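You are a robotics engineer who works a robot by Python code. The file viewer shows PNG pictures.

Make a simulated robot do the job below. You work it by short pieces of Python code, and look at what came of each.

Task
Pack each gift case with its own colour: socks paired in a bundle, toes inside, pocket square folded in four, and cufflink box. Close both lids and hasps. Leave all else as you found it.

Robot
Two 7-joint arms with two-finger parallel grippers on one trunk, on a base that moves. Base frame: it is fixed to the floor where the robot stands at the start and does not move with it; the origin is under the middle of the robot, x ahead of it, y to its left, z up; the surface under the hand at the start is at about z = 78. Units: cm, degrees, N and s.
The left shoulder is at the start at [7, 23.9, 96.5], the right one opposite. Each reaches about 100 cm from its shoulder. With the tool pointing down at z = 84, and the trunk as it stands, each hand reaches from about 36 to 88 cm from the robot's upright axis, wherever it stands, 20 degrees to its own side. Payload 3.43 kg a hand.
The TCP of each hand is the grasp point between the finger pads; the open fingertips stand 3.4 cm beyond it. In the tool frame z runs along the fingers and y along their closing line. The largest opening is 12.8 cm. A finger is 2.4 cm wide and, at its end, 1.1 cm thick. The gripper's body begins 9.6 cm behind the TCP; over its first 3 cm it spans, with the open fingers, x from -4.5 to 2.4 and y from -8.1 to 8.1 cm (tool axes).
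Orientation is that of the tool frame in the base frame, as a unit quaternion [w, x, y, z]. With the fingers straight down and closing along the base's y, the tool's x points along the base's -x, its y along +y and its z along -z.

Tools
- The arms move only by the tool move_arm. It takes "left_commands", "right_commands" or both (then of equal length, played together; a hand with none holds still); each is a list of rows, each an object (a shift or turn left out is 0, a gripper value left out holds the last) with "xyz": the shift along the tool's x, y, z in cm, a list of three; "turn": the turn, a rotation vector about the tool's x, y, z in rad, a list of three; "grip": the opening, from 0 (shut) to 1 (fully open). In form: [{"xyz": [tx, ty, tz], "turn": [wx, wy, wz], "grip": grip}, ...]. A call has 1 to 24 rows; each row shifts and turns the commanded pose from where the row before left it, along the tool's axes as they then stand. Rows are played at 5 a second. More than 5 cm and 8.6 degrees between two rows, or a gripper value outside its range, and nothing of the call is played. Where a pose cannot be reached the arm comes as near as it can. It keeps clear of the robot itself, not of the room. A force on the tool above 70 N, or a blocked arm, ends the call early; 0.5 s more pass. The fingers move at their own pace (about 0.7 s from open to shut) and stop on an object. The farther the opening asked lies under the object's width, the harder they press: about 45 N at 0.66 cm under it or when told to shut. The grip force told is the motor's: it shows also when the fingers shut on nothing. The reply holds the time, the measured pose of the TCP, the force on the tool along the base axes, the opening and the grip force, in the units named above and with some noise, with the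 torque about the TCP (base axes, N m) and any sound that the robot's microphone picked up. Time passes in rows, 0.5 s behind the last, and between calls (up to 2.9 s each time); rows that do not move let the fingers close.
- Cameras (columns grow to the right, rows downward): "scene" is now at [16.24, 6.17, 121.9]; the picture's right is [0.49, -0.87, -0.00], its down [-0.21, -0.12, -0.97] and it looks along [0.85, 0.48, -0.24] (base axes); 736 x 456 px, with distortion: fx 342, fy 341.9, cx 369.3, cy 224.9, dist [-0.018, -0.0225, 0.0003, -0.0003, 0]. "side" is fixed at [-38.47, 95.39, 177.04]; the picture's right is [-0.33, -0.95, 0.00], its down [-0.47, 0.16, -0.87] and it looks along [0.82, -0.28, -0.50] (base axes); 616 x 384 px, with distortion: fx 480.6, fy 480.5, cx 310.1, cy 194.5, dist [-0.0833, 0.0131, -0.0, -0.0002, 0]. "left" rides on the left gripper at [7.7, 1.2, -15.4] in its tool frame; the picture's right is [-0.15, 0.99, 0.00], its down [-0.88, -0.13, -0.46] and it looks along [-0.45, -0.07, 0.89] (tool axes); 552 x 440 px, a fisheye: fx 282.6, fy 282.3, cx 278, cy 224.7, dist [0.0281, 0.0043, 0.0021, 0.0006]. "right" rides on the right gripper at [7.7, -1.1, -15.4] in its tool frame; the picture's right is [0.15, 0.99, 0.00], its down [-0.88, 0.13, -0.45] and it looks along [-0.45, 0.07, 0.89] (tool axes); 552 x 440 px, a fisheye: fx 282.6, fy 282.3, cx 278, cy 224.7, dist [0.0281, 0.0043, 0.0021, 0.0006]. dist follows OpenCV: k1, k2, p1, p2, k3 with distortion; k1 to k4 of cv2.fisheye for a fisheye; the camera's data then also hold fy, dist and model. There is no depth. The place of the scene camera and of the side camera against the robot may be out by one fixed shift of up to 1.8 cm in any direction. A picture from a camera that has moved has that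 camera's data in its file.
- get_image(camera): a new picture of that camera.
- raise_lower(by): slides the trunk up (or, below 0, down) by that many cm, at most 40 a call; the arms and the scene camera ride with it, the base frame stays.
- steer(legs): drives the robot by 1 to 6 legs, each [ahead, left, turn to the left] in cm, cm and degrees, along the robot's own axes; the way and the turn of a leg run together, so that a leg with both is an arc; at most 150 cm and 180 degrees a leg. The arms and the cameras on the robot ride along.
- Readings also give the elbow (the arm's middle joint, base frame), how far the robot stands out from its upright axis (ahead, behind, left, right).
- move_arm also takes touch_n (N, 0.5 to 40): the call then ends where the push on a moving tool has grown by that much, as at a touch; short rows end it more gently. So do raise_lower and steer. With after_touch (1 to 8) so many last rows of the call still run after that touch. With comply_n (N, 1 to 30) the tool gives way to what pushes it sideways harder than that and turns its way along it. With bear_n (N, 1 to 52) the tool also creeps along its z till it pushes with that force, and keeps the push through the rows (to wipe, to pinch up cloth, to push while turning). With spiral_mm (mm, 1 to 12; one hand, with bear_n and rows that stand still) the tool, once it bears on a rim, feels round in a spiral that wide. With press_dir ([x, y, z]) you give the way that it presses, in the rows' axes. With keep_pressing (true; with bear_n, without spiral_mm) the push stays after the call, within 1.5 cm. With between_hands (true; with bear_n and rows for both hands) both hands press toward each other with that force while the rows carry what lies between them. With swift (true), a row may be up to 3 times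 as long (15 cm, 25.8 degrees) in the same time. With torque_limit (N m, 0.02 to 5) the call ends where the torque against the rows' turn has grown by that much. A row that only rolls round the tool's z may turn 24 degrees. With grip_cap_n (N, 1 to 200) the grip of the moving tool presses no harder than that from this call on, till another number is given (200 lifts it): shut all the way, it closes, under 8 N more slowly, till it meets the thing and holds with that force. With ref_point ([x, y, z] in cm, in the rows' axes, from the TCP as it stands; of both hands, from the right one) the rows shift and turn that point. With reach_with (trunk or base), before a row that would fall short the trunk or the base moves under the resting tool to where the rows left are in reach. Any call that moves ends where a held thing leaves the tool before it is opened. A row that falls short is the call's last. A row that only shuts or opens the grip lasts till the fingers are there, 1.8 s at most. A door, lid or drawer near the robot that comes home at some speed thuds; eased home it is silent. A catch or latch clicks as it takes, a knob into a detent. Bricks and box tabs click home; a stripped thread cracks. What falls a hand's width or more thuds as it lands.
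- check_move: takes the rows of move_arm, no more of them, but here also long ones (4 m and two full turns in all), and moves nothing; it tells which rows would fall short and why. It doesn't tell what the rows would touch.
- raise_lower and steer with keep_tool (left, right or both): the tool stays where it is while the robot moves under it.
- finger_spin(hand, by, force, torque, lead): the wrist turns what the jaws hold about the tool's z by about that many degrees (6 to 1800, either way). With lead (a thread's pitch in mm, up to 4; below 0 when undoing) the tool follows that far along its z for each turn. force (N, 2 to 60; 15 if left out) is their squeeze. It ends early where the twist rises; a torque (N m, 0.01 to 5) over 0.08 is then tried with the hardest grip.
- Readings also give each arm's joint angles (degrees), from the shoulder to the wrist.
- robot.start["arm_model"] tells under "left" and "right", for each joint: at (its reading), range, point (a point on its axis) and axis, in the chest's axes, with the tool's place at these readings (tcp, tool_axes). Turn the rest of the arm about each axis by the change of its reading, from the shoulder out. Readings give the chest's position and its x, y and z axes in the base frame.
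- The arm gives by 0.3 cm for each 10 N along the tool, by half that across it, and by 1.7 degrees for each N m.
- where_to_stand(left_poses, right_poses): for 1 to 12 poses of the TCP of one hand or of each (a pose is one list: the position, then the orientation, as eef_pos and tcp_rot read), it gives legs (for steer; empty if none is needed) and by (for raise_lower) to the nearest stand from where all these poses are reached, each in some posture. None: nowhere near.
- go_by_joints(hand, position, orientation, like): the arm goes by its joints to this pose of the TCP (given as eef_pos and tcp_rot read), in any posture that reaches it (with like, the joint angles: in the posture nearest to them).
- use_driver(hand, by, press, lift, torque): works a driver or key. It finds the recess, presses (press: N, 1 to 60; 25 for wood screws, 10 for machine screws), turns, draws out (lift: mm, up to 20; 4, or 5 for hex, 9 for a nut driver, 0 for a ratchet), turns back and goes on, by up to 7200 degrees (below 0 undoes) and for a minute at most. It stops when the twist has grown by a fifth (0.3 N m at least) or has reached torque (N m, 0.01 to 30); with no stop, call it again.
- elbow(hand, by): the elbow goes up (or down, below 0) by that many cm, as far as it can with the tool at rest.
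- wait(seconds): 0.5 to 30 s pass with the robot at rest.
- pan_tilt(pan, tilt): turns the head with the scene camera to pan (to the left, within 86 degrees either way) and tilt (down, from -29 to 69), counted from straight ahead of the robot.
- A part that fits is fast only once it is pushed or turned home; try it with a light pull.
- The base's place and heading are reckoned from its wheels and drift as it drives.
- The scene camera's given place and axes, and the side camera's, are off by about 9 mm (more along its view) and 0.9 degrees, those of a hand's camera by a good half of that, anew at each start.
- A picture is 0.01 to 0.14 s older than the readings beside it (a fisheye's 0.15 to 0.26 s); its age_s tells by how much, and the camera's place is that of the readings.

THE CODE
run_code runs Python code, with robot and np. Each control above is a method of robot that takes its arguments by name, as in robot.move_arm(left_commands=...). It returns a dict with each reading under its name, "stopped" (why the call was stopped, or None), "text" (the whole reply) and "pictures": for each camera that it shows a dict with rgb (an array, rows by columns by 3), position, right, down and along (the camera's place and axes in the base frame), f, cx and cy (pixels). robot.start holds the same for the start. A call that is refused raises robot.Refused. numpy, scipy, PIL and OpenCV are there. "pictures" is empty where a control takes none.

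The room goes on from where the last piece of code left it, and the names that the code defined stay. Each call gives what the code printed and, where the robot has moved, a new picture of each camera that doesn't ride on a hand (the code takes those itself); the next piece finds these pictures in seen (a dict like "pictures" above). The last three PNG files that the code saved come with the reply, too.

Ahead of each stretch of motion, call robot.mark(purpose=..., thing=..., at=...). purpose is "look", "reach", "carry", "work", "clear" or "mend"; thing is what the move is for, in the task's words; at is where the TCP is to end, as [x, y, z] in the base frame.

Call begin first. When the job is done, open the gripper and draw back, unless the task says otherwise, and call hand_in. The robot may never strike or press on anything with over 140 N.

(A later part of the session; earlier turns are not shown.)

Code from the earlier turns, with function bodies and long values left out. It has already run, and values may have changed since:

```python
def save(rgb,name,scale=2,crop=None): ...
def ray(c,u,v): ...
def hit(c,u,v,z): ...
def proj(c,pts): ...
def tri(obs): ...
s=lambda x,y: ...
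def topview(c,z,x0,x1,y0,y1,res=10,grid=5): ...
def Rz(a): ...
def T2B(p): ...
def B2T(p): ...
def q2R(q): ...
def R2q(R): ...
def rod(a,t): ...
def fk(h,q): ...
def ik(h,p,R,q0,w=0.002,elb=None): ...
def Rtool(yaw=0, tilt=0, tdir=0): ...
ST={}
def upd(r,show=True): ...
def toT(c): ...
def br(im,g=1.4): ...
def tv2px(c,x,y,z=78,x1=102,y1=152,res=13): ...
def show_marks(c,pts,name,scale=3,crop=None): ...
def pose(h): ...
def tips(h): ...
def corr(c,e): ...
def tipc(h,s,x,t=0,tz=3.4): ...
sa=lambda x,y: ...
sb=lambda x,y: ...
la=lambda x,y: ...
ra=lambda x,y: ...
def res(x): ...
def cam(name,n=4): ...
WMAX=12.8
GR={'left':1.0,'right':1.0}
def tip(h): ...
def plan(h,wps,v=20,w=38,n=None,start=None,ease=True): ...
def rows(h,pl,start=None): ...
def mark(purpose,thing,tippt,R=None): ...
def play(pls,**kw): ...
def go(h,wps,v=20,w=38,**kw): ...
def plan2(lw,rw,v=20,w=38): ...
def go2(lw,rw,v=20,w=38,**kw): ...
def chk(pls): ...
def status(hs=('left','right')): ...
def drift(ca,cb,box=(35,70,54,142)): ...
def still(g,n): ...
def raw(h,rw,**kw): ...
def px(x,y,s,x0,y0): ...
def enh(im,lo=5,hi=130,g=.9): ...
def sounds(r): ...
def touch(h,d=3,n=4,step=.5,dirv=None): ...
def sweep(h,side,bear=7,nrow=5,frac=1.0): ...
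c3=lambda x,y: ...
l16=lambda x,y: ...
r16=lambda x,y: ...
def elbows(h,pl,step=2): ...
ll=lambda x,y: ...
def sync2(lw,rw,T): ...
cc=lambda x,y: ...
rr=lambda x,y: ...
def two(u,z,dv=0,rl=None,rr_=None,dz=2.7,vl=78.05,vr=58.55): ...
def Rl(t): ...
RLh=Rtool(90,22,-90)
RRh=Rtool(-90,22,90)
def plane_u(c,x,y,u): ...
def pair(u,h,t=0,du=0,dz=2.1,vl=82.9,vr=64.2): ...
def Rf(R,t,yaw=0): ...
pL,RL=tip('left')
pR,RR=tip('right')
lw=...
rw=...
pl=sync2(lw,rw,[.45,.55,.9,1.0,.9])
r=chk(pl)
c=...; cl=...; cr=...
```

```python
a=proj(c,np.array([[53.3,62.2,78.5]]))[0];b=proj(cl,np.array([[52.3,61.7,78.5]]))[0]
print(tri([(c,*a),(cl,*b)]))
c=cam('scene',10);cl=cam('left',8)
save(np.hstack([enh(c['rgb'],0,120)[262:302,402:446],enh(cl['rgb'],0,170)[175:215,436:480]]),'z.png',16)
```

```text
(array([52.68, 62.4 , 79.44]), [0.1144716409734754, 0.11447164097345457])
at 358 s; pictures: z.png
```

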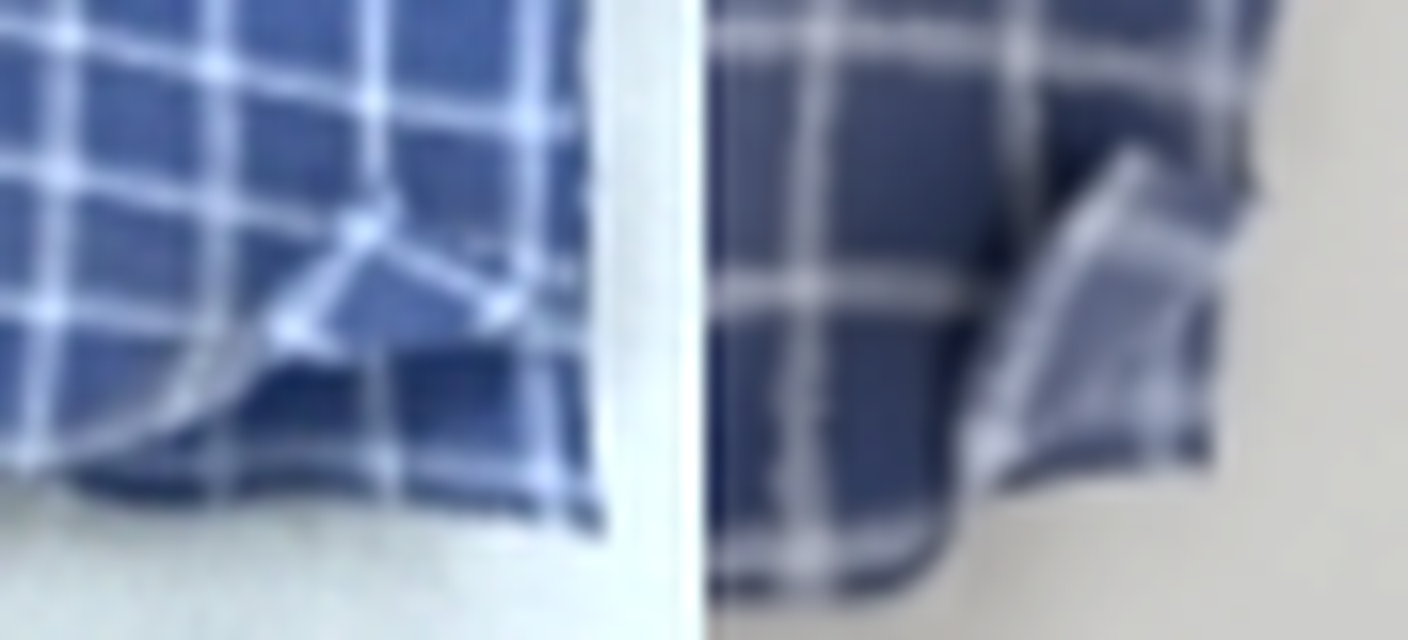

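```python
Rs=Rtool(190,0,0)
mark('mend','blue pocket square',(50.2,61.2,78.6),Rs)
go('left',[((55.5,71,84),Rtool(189,0,0),1.5),((55.6,64.3,80.6),Rs,0.0),((54.8,63.4,78.85),Rs,0.0)],v=16)
go('left',[((52.5,62.3,78.75),Rs),((50.1,61.1,78.7),Rs)],v=5)
touch('left',1.2,3,.3);status(['left'])
mark('reach','blue pocket square',(53.2,82.6,78.3))
R=Rtool(185,4,-85)
go('left',[((50.2,61.3,82),Rs,0.0),((52,72,86),Rtool(187,2,-85),2.0),((53.3,82.7,84),R,3.2)],v=18);status(['left'])
c=cam('scene',6);cl=cam('left',4)
save(np.vstack([enh(topview(k,78.5,44,64,55,89,26,5),0,170) for k in (c,cl)]),'top.png',1)
```

```text
STOPPED stopped in row 4 (left hand): the force on the tool changed by as much as was asked; the commanded pose now lies on the row's line, as far along as the tool got
left tip [50.12 61.17 78.18] z [ 0.  0. -1.] y [ 0.18 -0.98 -0.  ] w 0.0 g 34.7 F [-0.22 -0.37  1.2 ] elb [ 53.68  94.76 105.6 ] q [  70    8  -93  110 -111   92  112]
base [ 6.58 68.51] -14.3 chest z 120.51 t 363.6 out [78.0, 30.0, 33.0, 48.0]
left tip [53.41 82.7  83.83] z [ 0.   -0.08 -1.  ] y [ 0.09 -0.99  0.08] w 3.09 g 0.1 F [-0.07 -0.53  0.1 ] elb [ 46.14 117.91 110.6 ] q [  73   41  -86  126 -104   88   89]
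base [ 6.58 68.51] -14.3 chest z 120.49 t 366.7 out [78.0, 30.0, 57.0, 48.0]
at 367 s; pictures: scene, side, top.png
```

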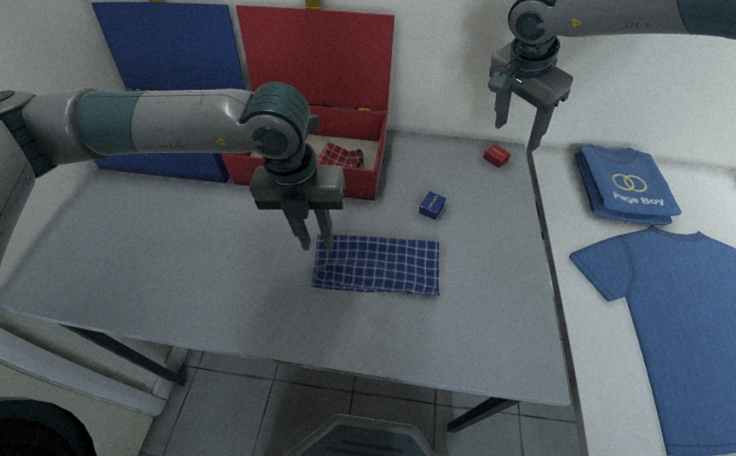

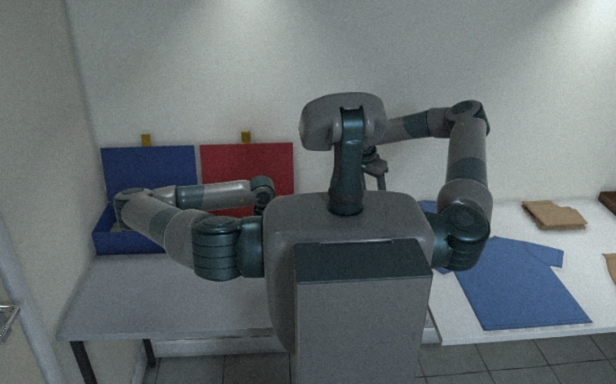

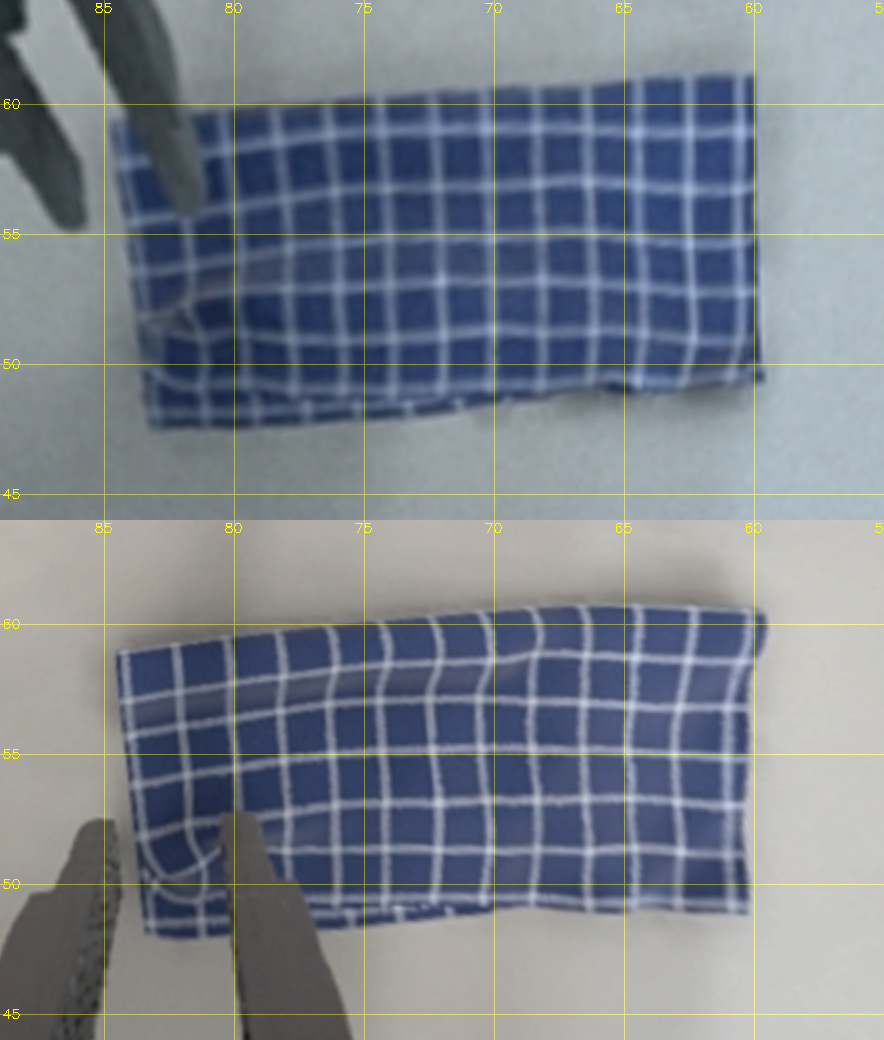

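```python
def pinch2(h,side,bear=5,frac=.8,wmid=1.3):
    """the outer finger sweeps in while the one on tool side*y stands, then one firm shut"""
    w=ST[h+'_width'];n=3
    raw(h,[{'xyz':[0,side*frac*(w-wmid)/2/n,0],'grip':round((w-(w-wmid)*(i+1)/n)/WMAX,3)} for i in range(n)],bear_n=bear)
    return raw(h,[{'grip':0.0}],bear_n=bear-1)
R=Rtool(185,4,-85)
go('left',[((53.7,82.7,79.2),R,3.2)],v=10)
touch('left',1.6,3,.4);status(['left'])
cl=cam('left',3);im0=cl['rgb'][90:300,150:400]
mark('work','blue pocket square',(53.7,82,78.3),R)
pinch2('left',1);status(['left'])
cl=cam('left',3);save(np.hstack([im0,cl['rgb'][90:300,150:400]]),'l0.png',3)
c=cam('scene',4);save(enh(topview(c,78.5,44,64,55,89,26,5),0,170),'top.png',1)
```

```text
STOPPED stopped in row 4 (left hand): the force on the tool changed by as much as was asked; the commanded pose now lies on the row's line, as far along as the tool got
left tip [53.68 82.7  78.17] z [ 0.01 -0.07 -1.  ] y [ 0.09 -0.99  0.07] w 3.09 g 0.0 F [-0.09 -0.44  0.5 ] elb [ 45.57 117.35 107.7 ] q [  68   40  -89  123 -111   84   88]
base [ 6.58 68.51] -14.3 chest z 120.45 t 369.5 out [78.0, 30.0, 56.0, 48.0]
left tip [53.88 81.81 78.75] z [ 0.01 -0.08 -1.  ] y [ 0.09 -0.99  0.08] w 0.2 g 45.4 F [ 1.15 -1.66 10.8 ] elb [ 46.01 116.84 107.7 ] q [  68   40  -88  123 -111   84   88]
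base [ 6.58 68.5 ] -14.3 chest z 120.47 t 372.1 out [78.0, 30.0, 56.0, 48.0]
at 372 s; pictures: scene, side, l0.png, top.png
```

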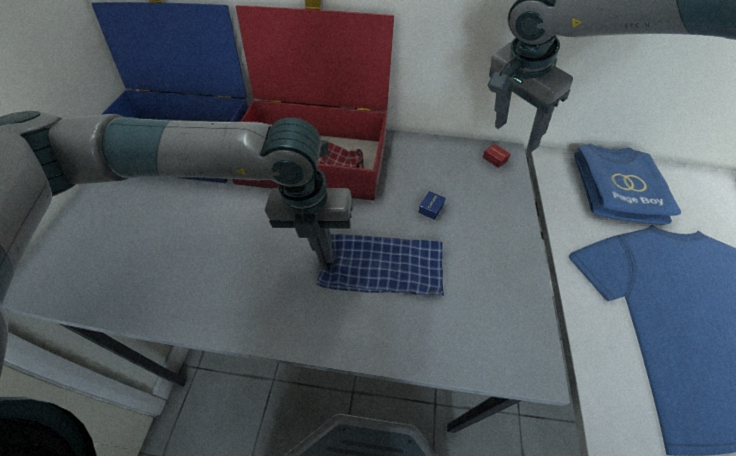

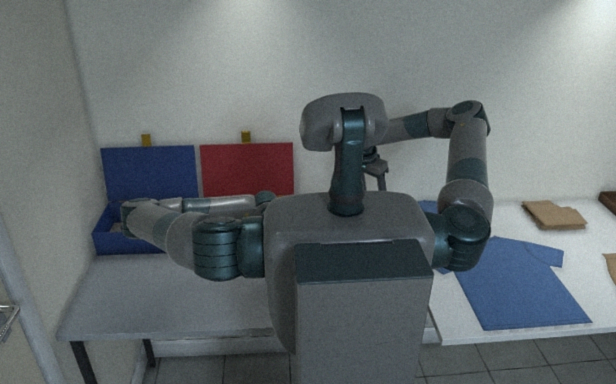

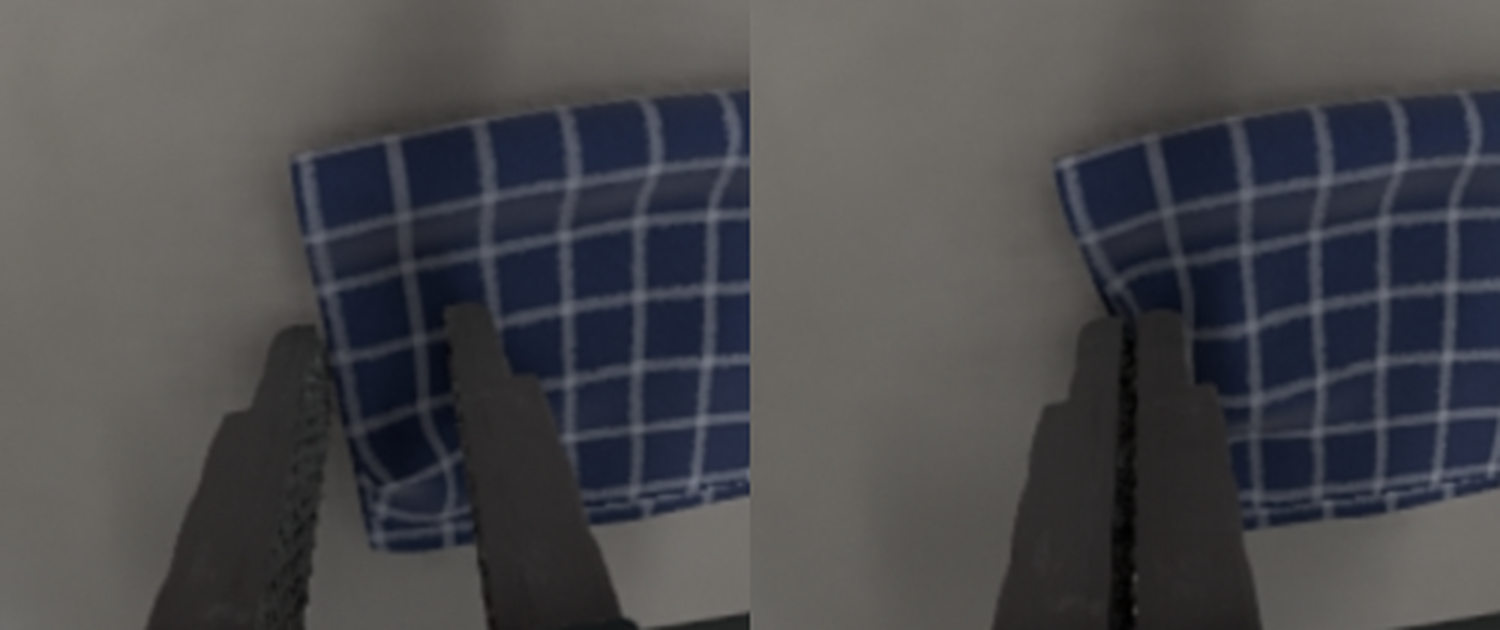

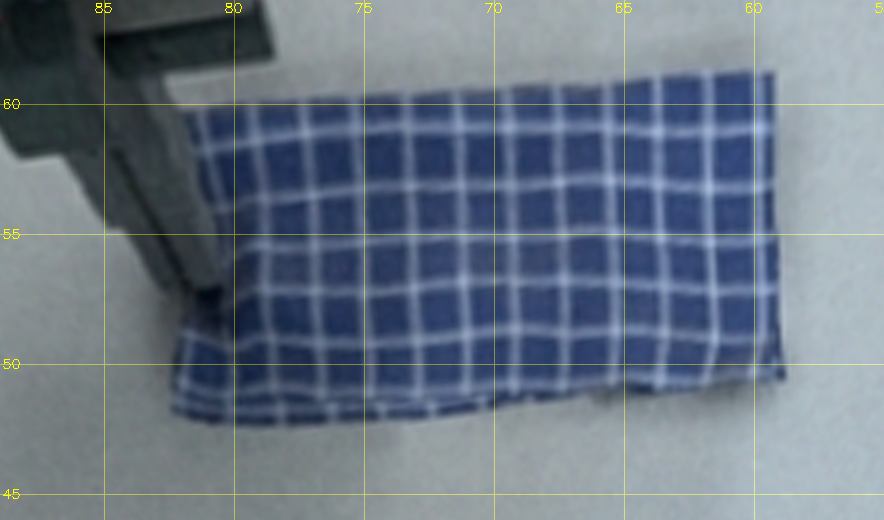

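```python
mark('work','blue pocket square',(55.2,60.6,79.8),Rtool(181,30,90))
go('left',[((53.9,80.8,81.5),Rtool(185,0,90)),((54.1,77.5,85.8),Rtool(184,6,90))],v=8);status(['left'])
cl=cam('left',3);save(cl['rgb'],'l.png',2)
c=cam('scene',6);save(enh(c['rgb'],0,120),'s.png',6,(290,190,470,320))
```

```text
left tip [53.99 77.64 85.3 ] z [-0.    0.11 -0.99] y [ 0.07 -0.99 -0.11] w 0.17 g 45.2 F [ 0.29  0.08 -0.6 ] elb [ 52.   108.47 111.5 ] q [  77   27  -88  120 -102   99   97]
base [ 6.58 68.51] -14.3 chest z 120.46 t 374.2 out [78.0, 30.0, 47.0, 48.0]
at 374 s; pictures: scene, side, l.png, s.png
```

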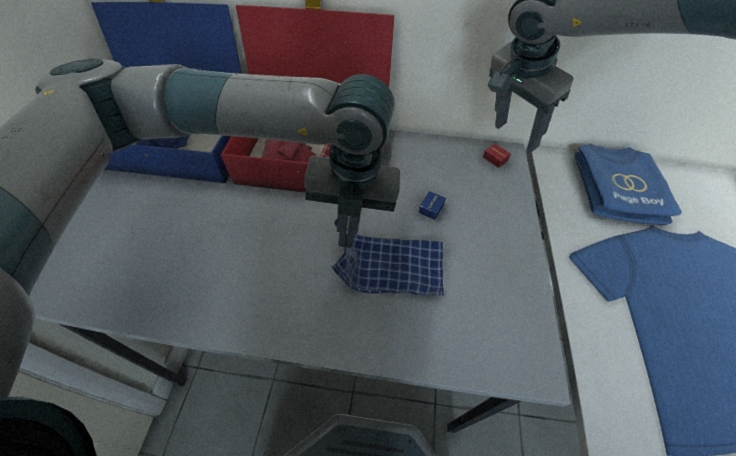

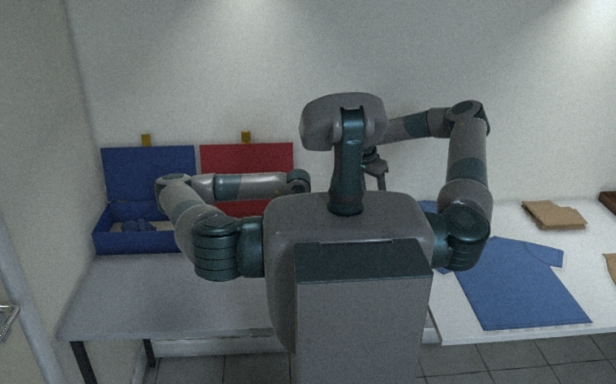

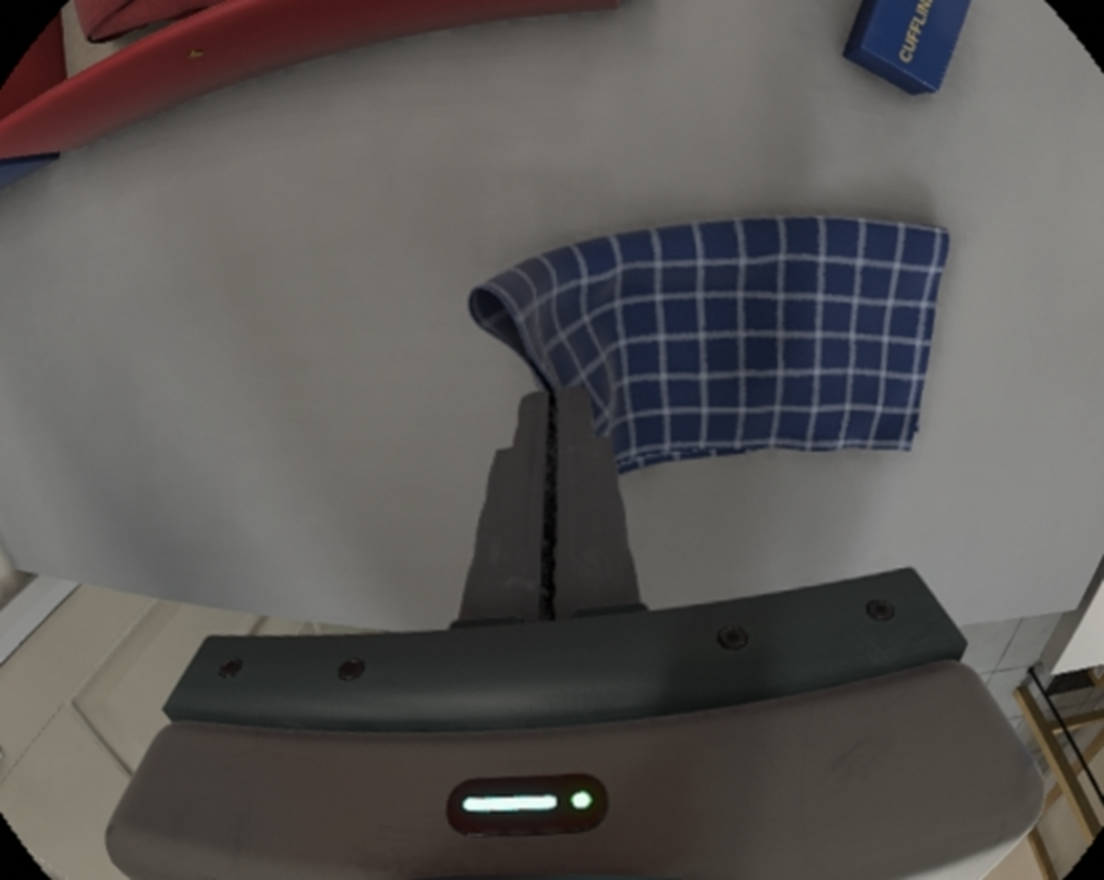

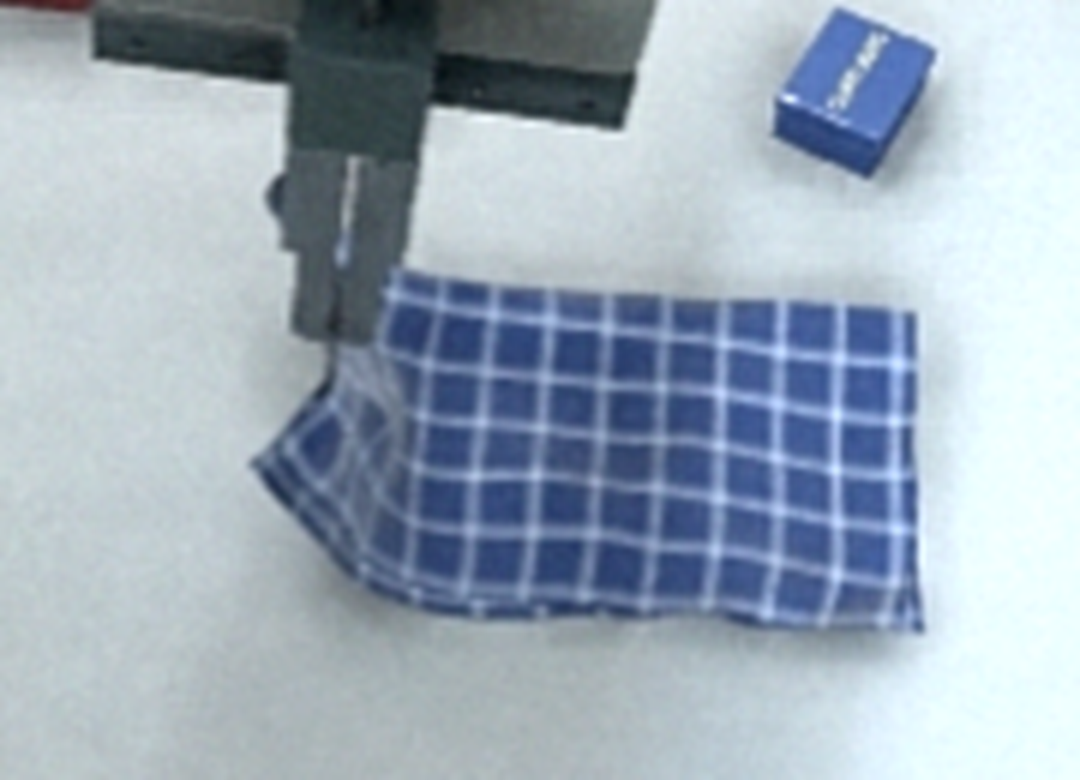

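```python
wps=[((54.3,74,87.2),Rtool(184,13,90)),((54.6,70,87.5),Rtool(183,20,90)),((55.0,65,85.8),Rtool(182,27,90)),((55.2,61.5,82.6),Rtool(181,32,90))]
pl=plan('left',wps+[((55.3,59.7,79.8),Rtool(181,34,90))],v=10);r=chk({'left':pl});print(elbows('left',pl,3))
if 'every row' in r['text']:
    go('left',wps,v=10);status(['left'])
    cl=cam('left',3);save(cl['rgb'],'l.png',2)
    c=cam('scene',6);save(enh(c['rgb'],0,120),'s.png',6,(330,190,510,320))
```

```text
CHECK every row is in reach
[[  53.  107.  112.    0.   77.   24.  -88.  119. -101.  101.   98.]
 [  56.   96.  113.    0.   80.   10.  -91.  108.  -97.  108.  101.]
 [  56.   87.  113.    0.   80.   -2.  -95.   94.  -97.  113.   99.]
 [  54.   80.  111.    0.   77.  -12. -100.   79.  -99.  113.   94.]
 [  53.   77.  110.    0.   75.  -15. -102.   73. -101.  112.   92.]]
left tip [55.12 61.38 82.65] z [ 0.    0.53 -0.85] y [ 0.02 -0.85 -0.52] w 0.17 g 45.2 F [ 0.63  0.37 -0.8 ] elb [ 54.32  78.71 118.5 ] q [  89  -14 -112   82  -85   99   96]
base [ 6.58 68.51] -14.3 chest z 120.5 t 377.1 out [78.0, 30.0, 31.0, 48.0]
at 377 s; pictures: scene, side, l.png, s.png
```

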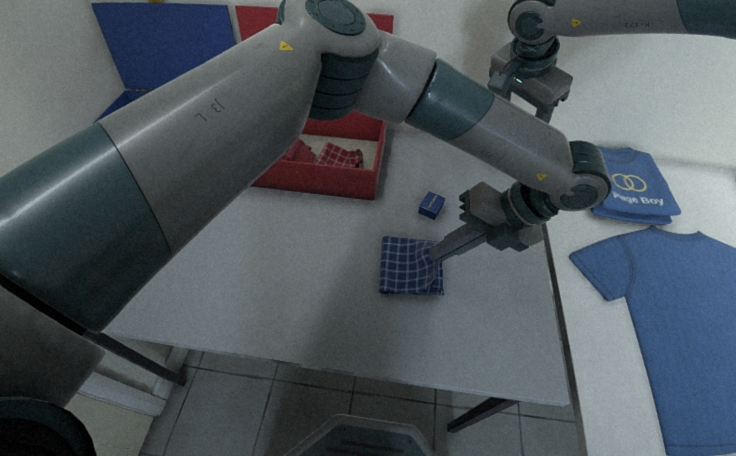

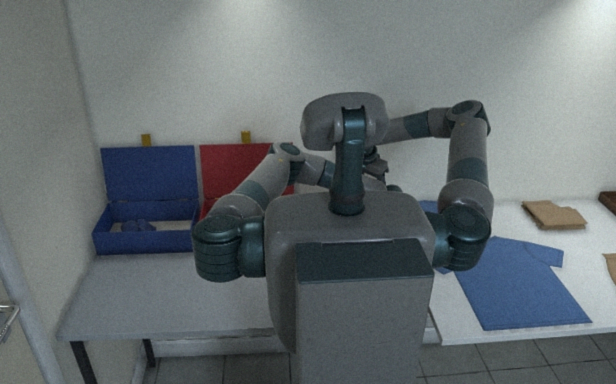

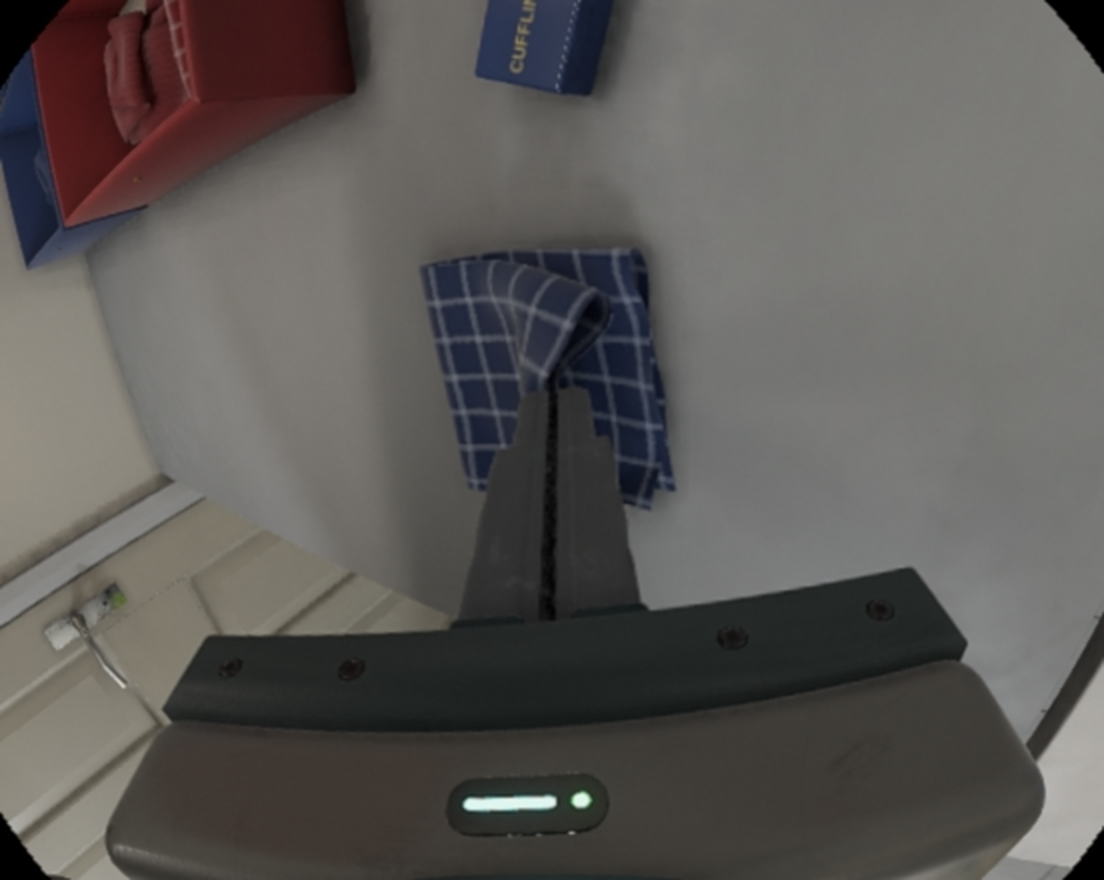

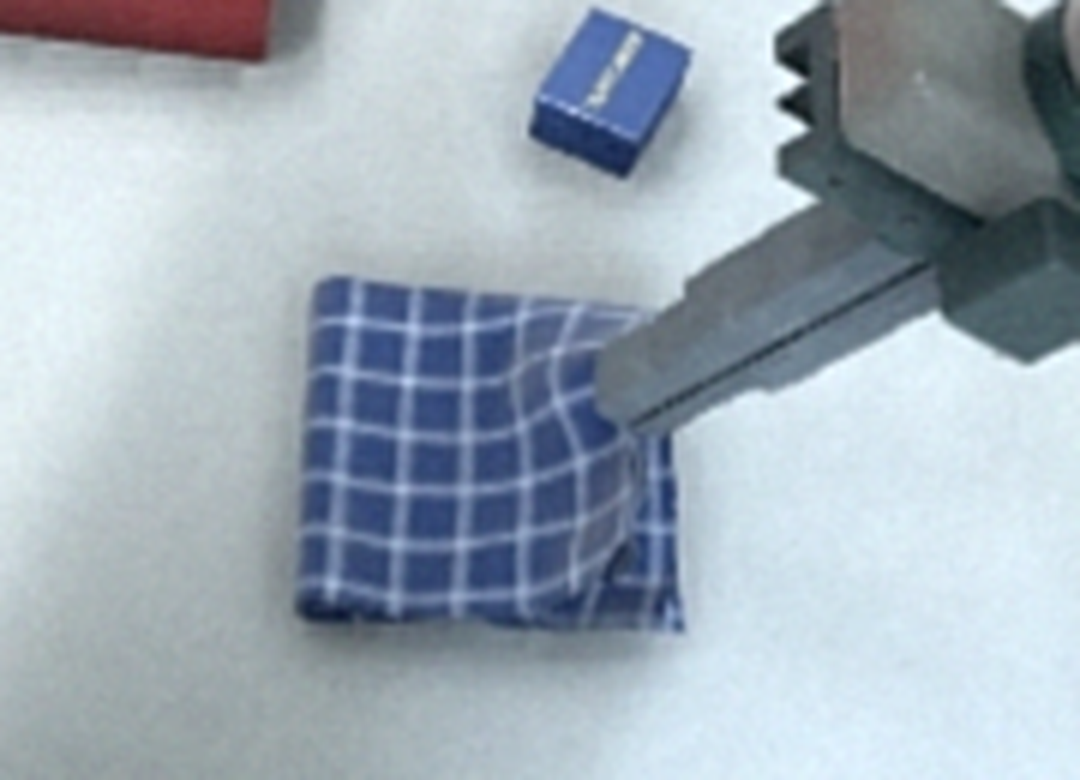

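```python
Re=Rtool(181,33,90)
pl=plan('left',[((55.3,59.6,81.4),Re),((55.3,59.6,80.0),Re)],v=6);r=chk({'left':pl})
if 'every row' in r['text']:
    play({'left':pl})
    mark('clear','blue pocket square',(54.6,70,85))
    raw('left',[{'xyz':[0,-.3,0],'grip':.08},{'xyz':[0,-.3,0],'grip':.15},{'grip':.15}])
    p,R=tip('left')
    wps=[(p+[0,-1.4,.8],Rtool(181,28,90),2.0),(p+[0,-1.0,4],Rtool(181,20,90),2.4),((54.8,65,86),Rtool(182,8,90),3.2),((54.6,69.8,84.5),Rtool(183,5,-87),3.6)]
    go('left',wps,v=10);status(['left'])
    cl=cam('left',4);c=cam('scene',6);save(enh(c['rgb'],0,120),'s.png',6,(330,190,510,320))
    save(np.hstack([enh(topview(k,78.7,44,66,55,77,30,5),0,170) for k in (c,cl)]),'top.png',1)
```

```text
CHECK every row is in reach
left tip [54.58 69.88 84.64] z [ 0.01 -0.08 -1.  ] y [ 0.06 -1.    0.08] w 3.57 g 0.0 F [-0.41 -0.42 -0.7 ] elb [ 54.28 105.24 118.6 ] q [  88   22 -102  118  -99   75  100]
base [ 6.58 68.51] -14.3 chest z 120.5 t 382.4 out [78.0, 30.0, 44.0, 48.0]
at 382 s; pictures: scene, side, s.png, top.png
```

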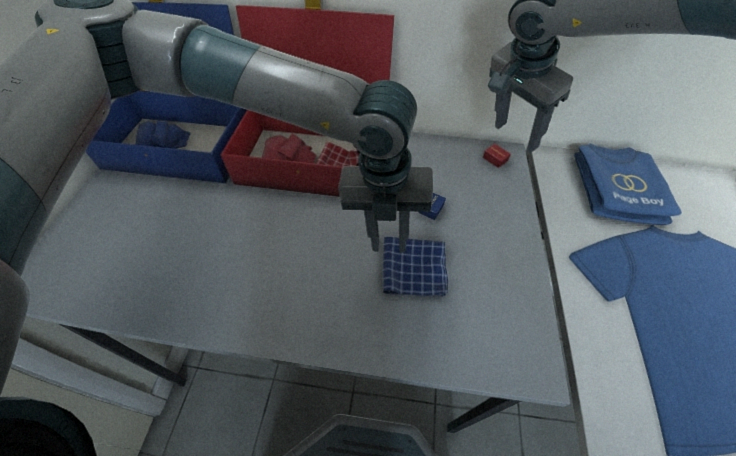

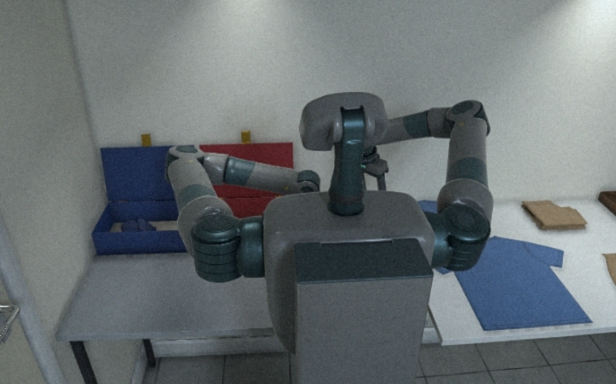

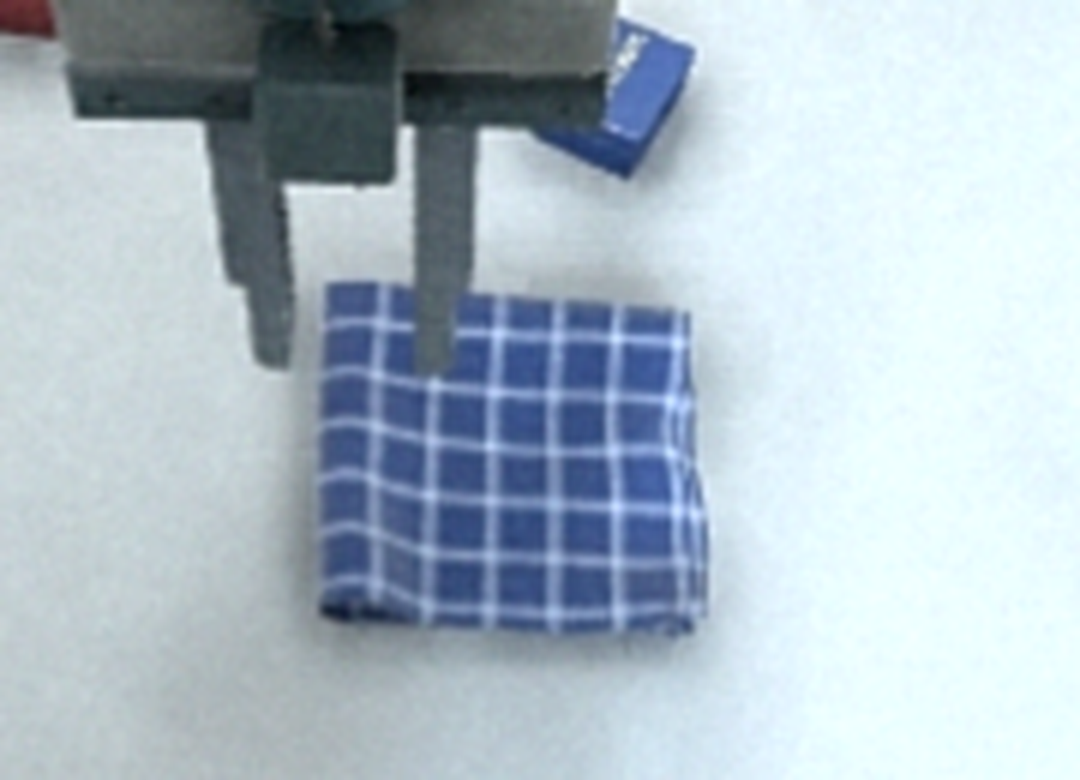

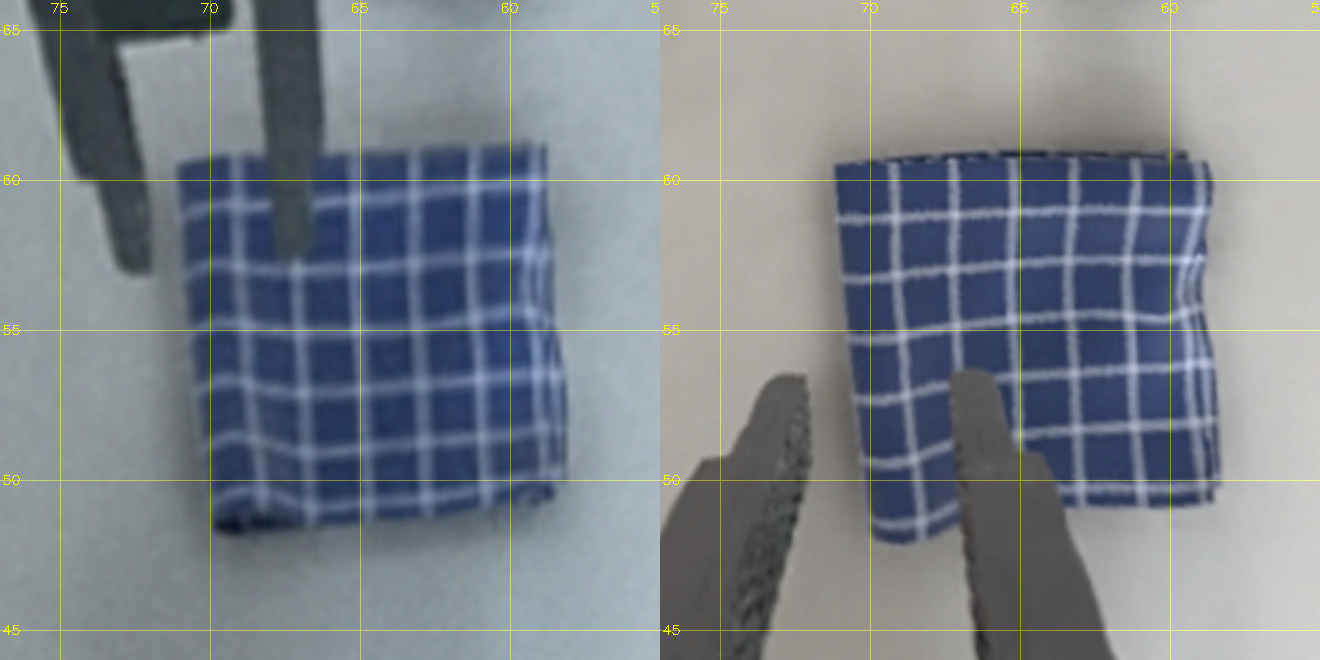

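```python
R=Rtool(185,6,-85)
mark('reach','blue pocket square',(54.5,69.3,78.4),R)
go('left',[((54.55,69.5,81.8),R,3.6),((54.6,69.3,79.5),R,3.6)],v=12)
touch('left',2.0,3,.4);status(['left'])
cl=cam('left',3);im0=cl['rgb'][90:300,170:420]
mark('work','blue pocket square',(54.6,68.6,78.4),R)
pinch2('left',1,bear=6,frac=.5,wmid=1.8);status(['left'])
cl=cam('left',3);save(np.hstack([im0,cl['rgb'][90:300,170:420]]),'l0.png',3)
c=cam('scene',6);save(enh(c['rgb'],0,120),'s.png',6,(330,190,510,320))
```

```text
STOPPED stopped in row 5 (left hand): the force on the tool changed by as much as was asked; the commanded pose now lies on the row's line, as far along as the tool got
left tip [54.62 69.16 78.29] z [ 0.01 -0.1  -0.99] y [ 0.08 -0.99  0.1 ] w 3.57 g 0.0 F [-0.29 -0.08  0.1 ] elb [ 54.04 104.56 114.2 ] q [  82   21 -106  114 -106   70  101]
base [ 6.58 68.51] -14.3 chest z 120.46 t 385.2 out [78.0, 30.0, 43.0, 48.0]
left tip [54.73 68.72 78.16] z [ 0.01 -0.11 -0.99] y [ 0.08 -0.99  0.11] w 0.82 g 36.1 F [-0.57  0.99  2.7 ] elb [ 54.09 104.37 114.  ] q [  82   21 -106  114 -106   70  101]
base [ 6.58 68.51] -14.3 chest z 120.47 t 386.9 out [78.0, 30.0, 43.0, 48.0]
at 387 s; pictures: scene, side, l0.png, s.png
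```

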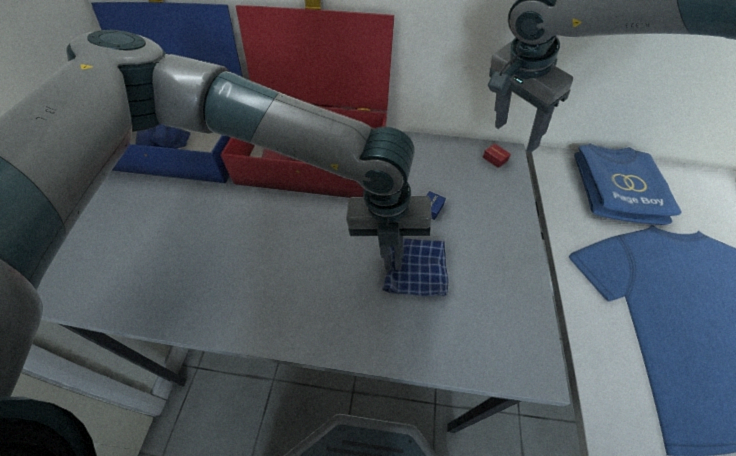

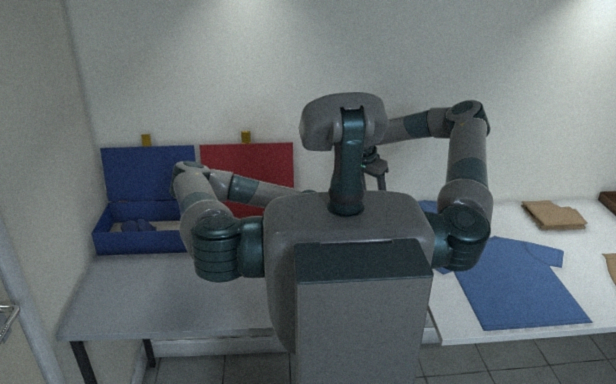

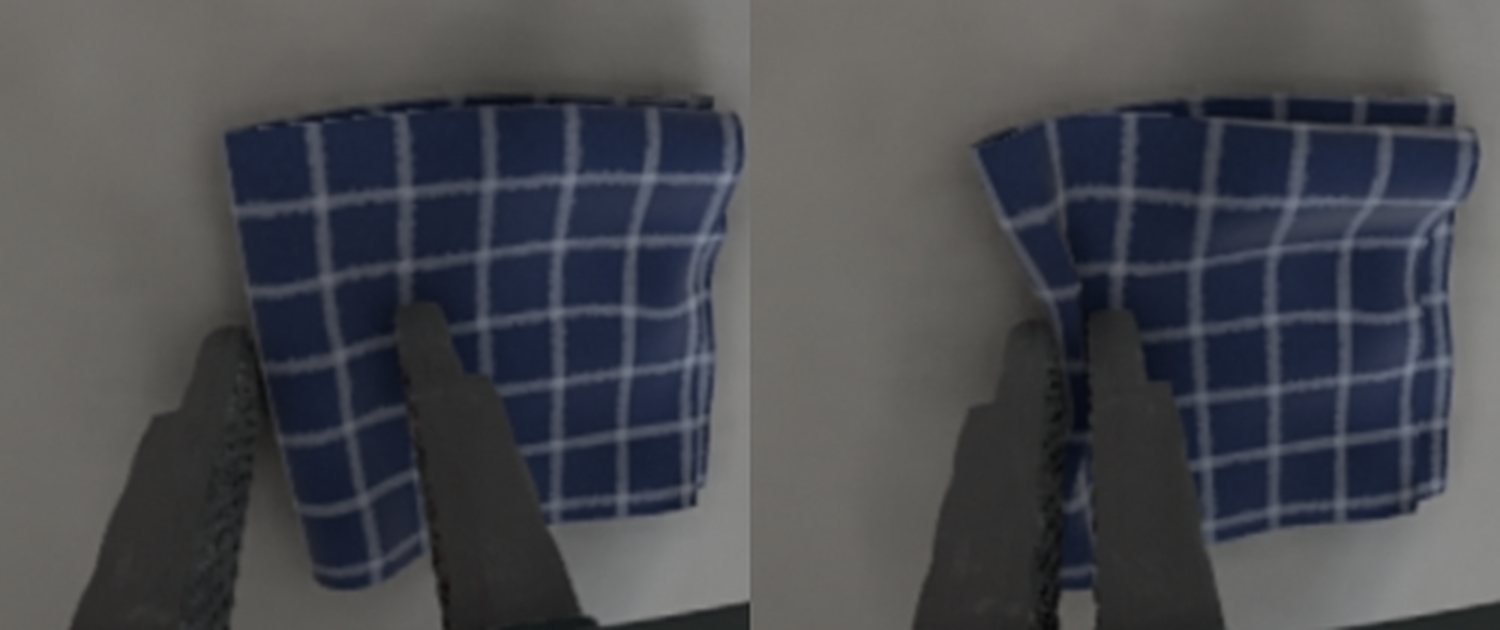

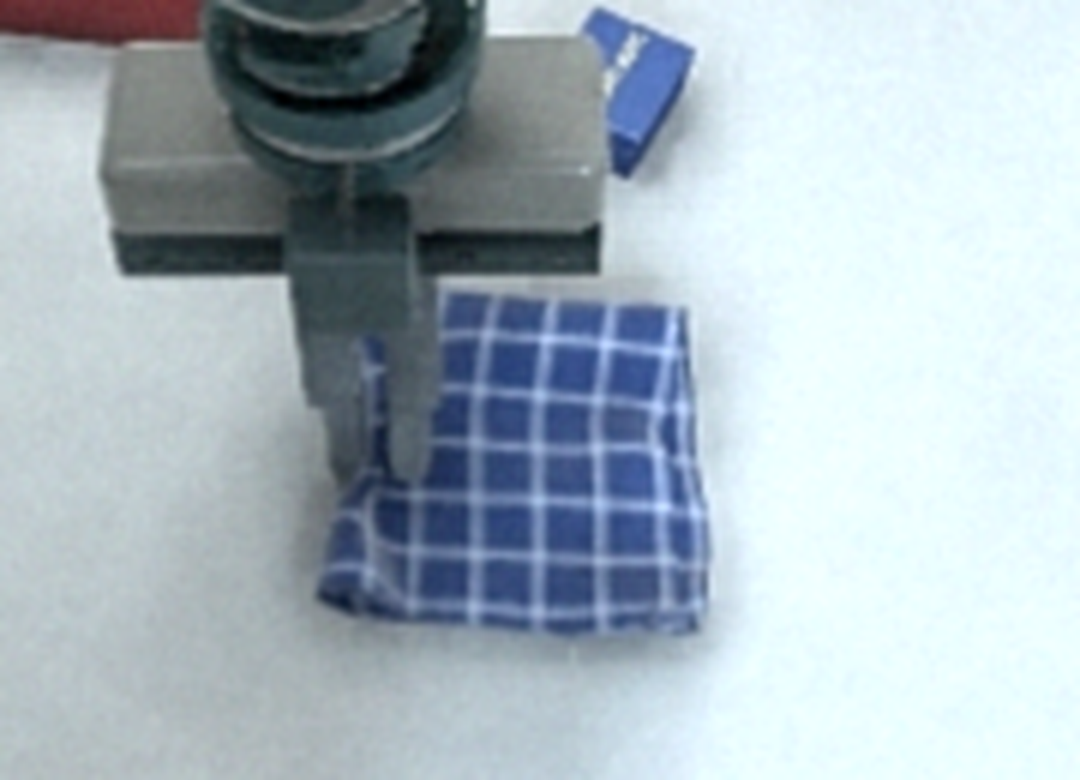

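```python
R1=Rtool(180,12,-90)
mark('carry','blue pocket square',(78.4,119.5,80),Rtool(180,20,-90))
go('left',[((54.8,68.3,82),Rtool(185,9,-88)),((55.2,68.6,90),Rtool(183,12,-90)),((56,76,99),R1)],v=15);status(['left'])
if ST['left_width']>0.15:
    r=upd(robot.steer(legs=[[6.2,11.5,0]],keep_tool='right'));print(r['stopped']);status()
c=cam('scene',4);save(c['rgb'],'s.png',2)
cl=cam('left',3);save(cl['rgb'],'l.png',2)
```

```text
left tip [55.94 76.   98.85] z [-0.   -0.21 -0.98] y [ 0.01 -0.98  0.21] w 0.75 g 34.5 F [-0.34 -0.29 -0.6 ] elb [ 49.42 114.83 125.7 ] q [ 98  36 -92 122 -82  77  85]
base [ 6.58 68.51] -14.3 chest z 120.46 t 389.2 out [78.0, 30.0, 54.0, 48.0]
None
left tip [61.93 87.2  98.86] z [-0.01 -0.21 -0.98] y [ 0.01 -0.98  0.21] w 0.75 g 34.5 F [-0.12 -0.34 -0.5 ] elb [ 55.3  126.06 125.7 ] q [ 98  36 -92 122 -82  77  85]
right tip [79.87 46.75 91.94] z [ 0.22 -0.22 -0.95] y [0.74 0.67 0.02] w 7.34 g 0.0 F [-0.86  1.33 -2.1 ] elb [ 52.52  29.38 130.7 ] q [ 111   41 -125  102  -97   70  -71]
base [12.61 79.19] -14.2 chest z 120.43 t 392.7 out [71.0, 30.0, 53.0, 59.0]
at 394 s; pictures: scene, side, s.png, l.png
```

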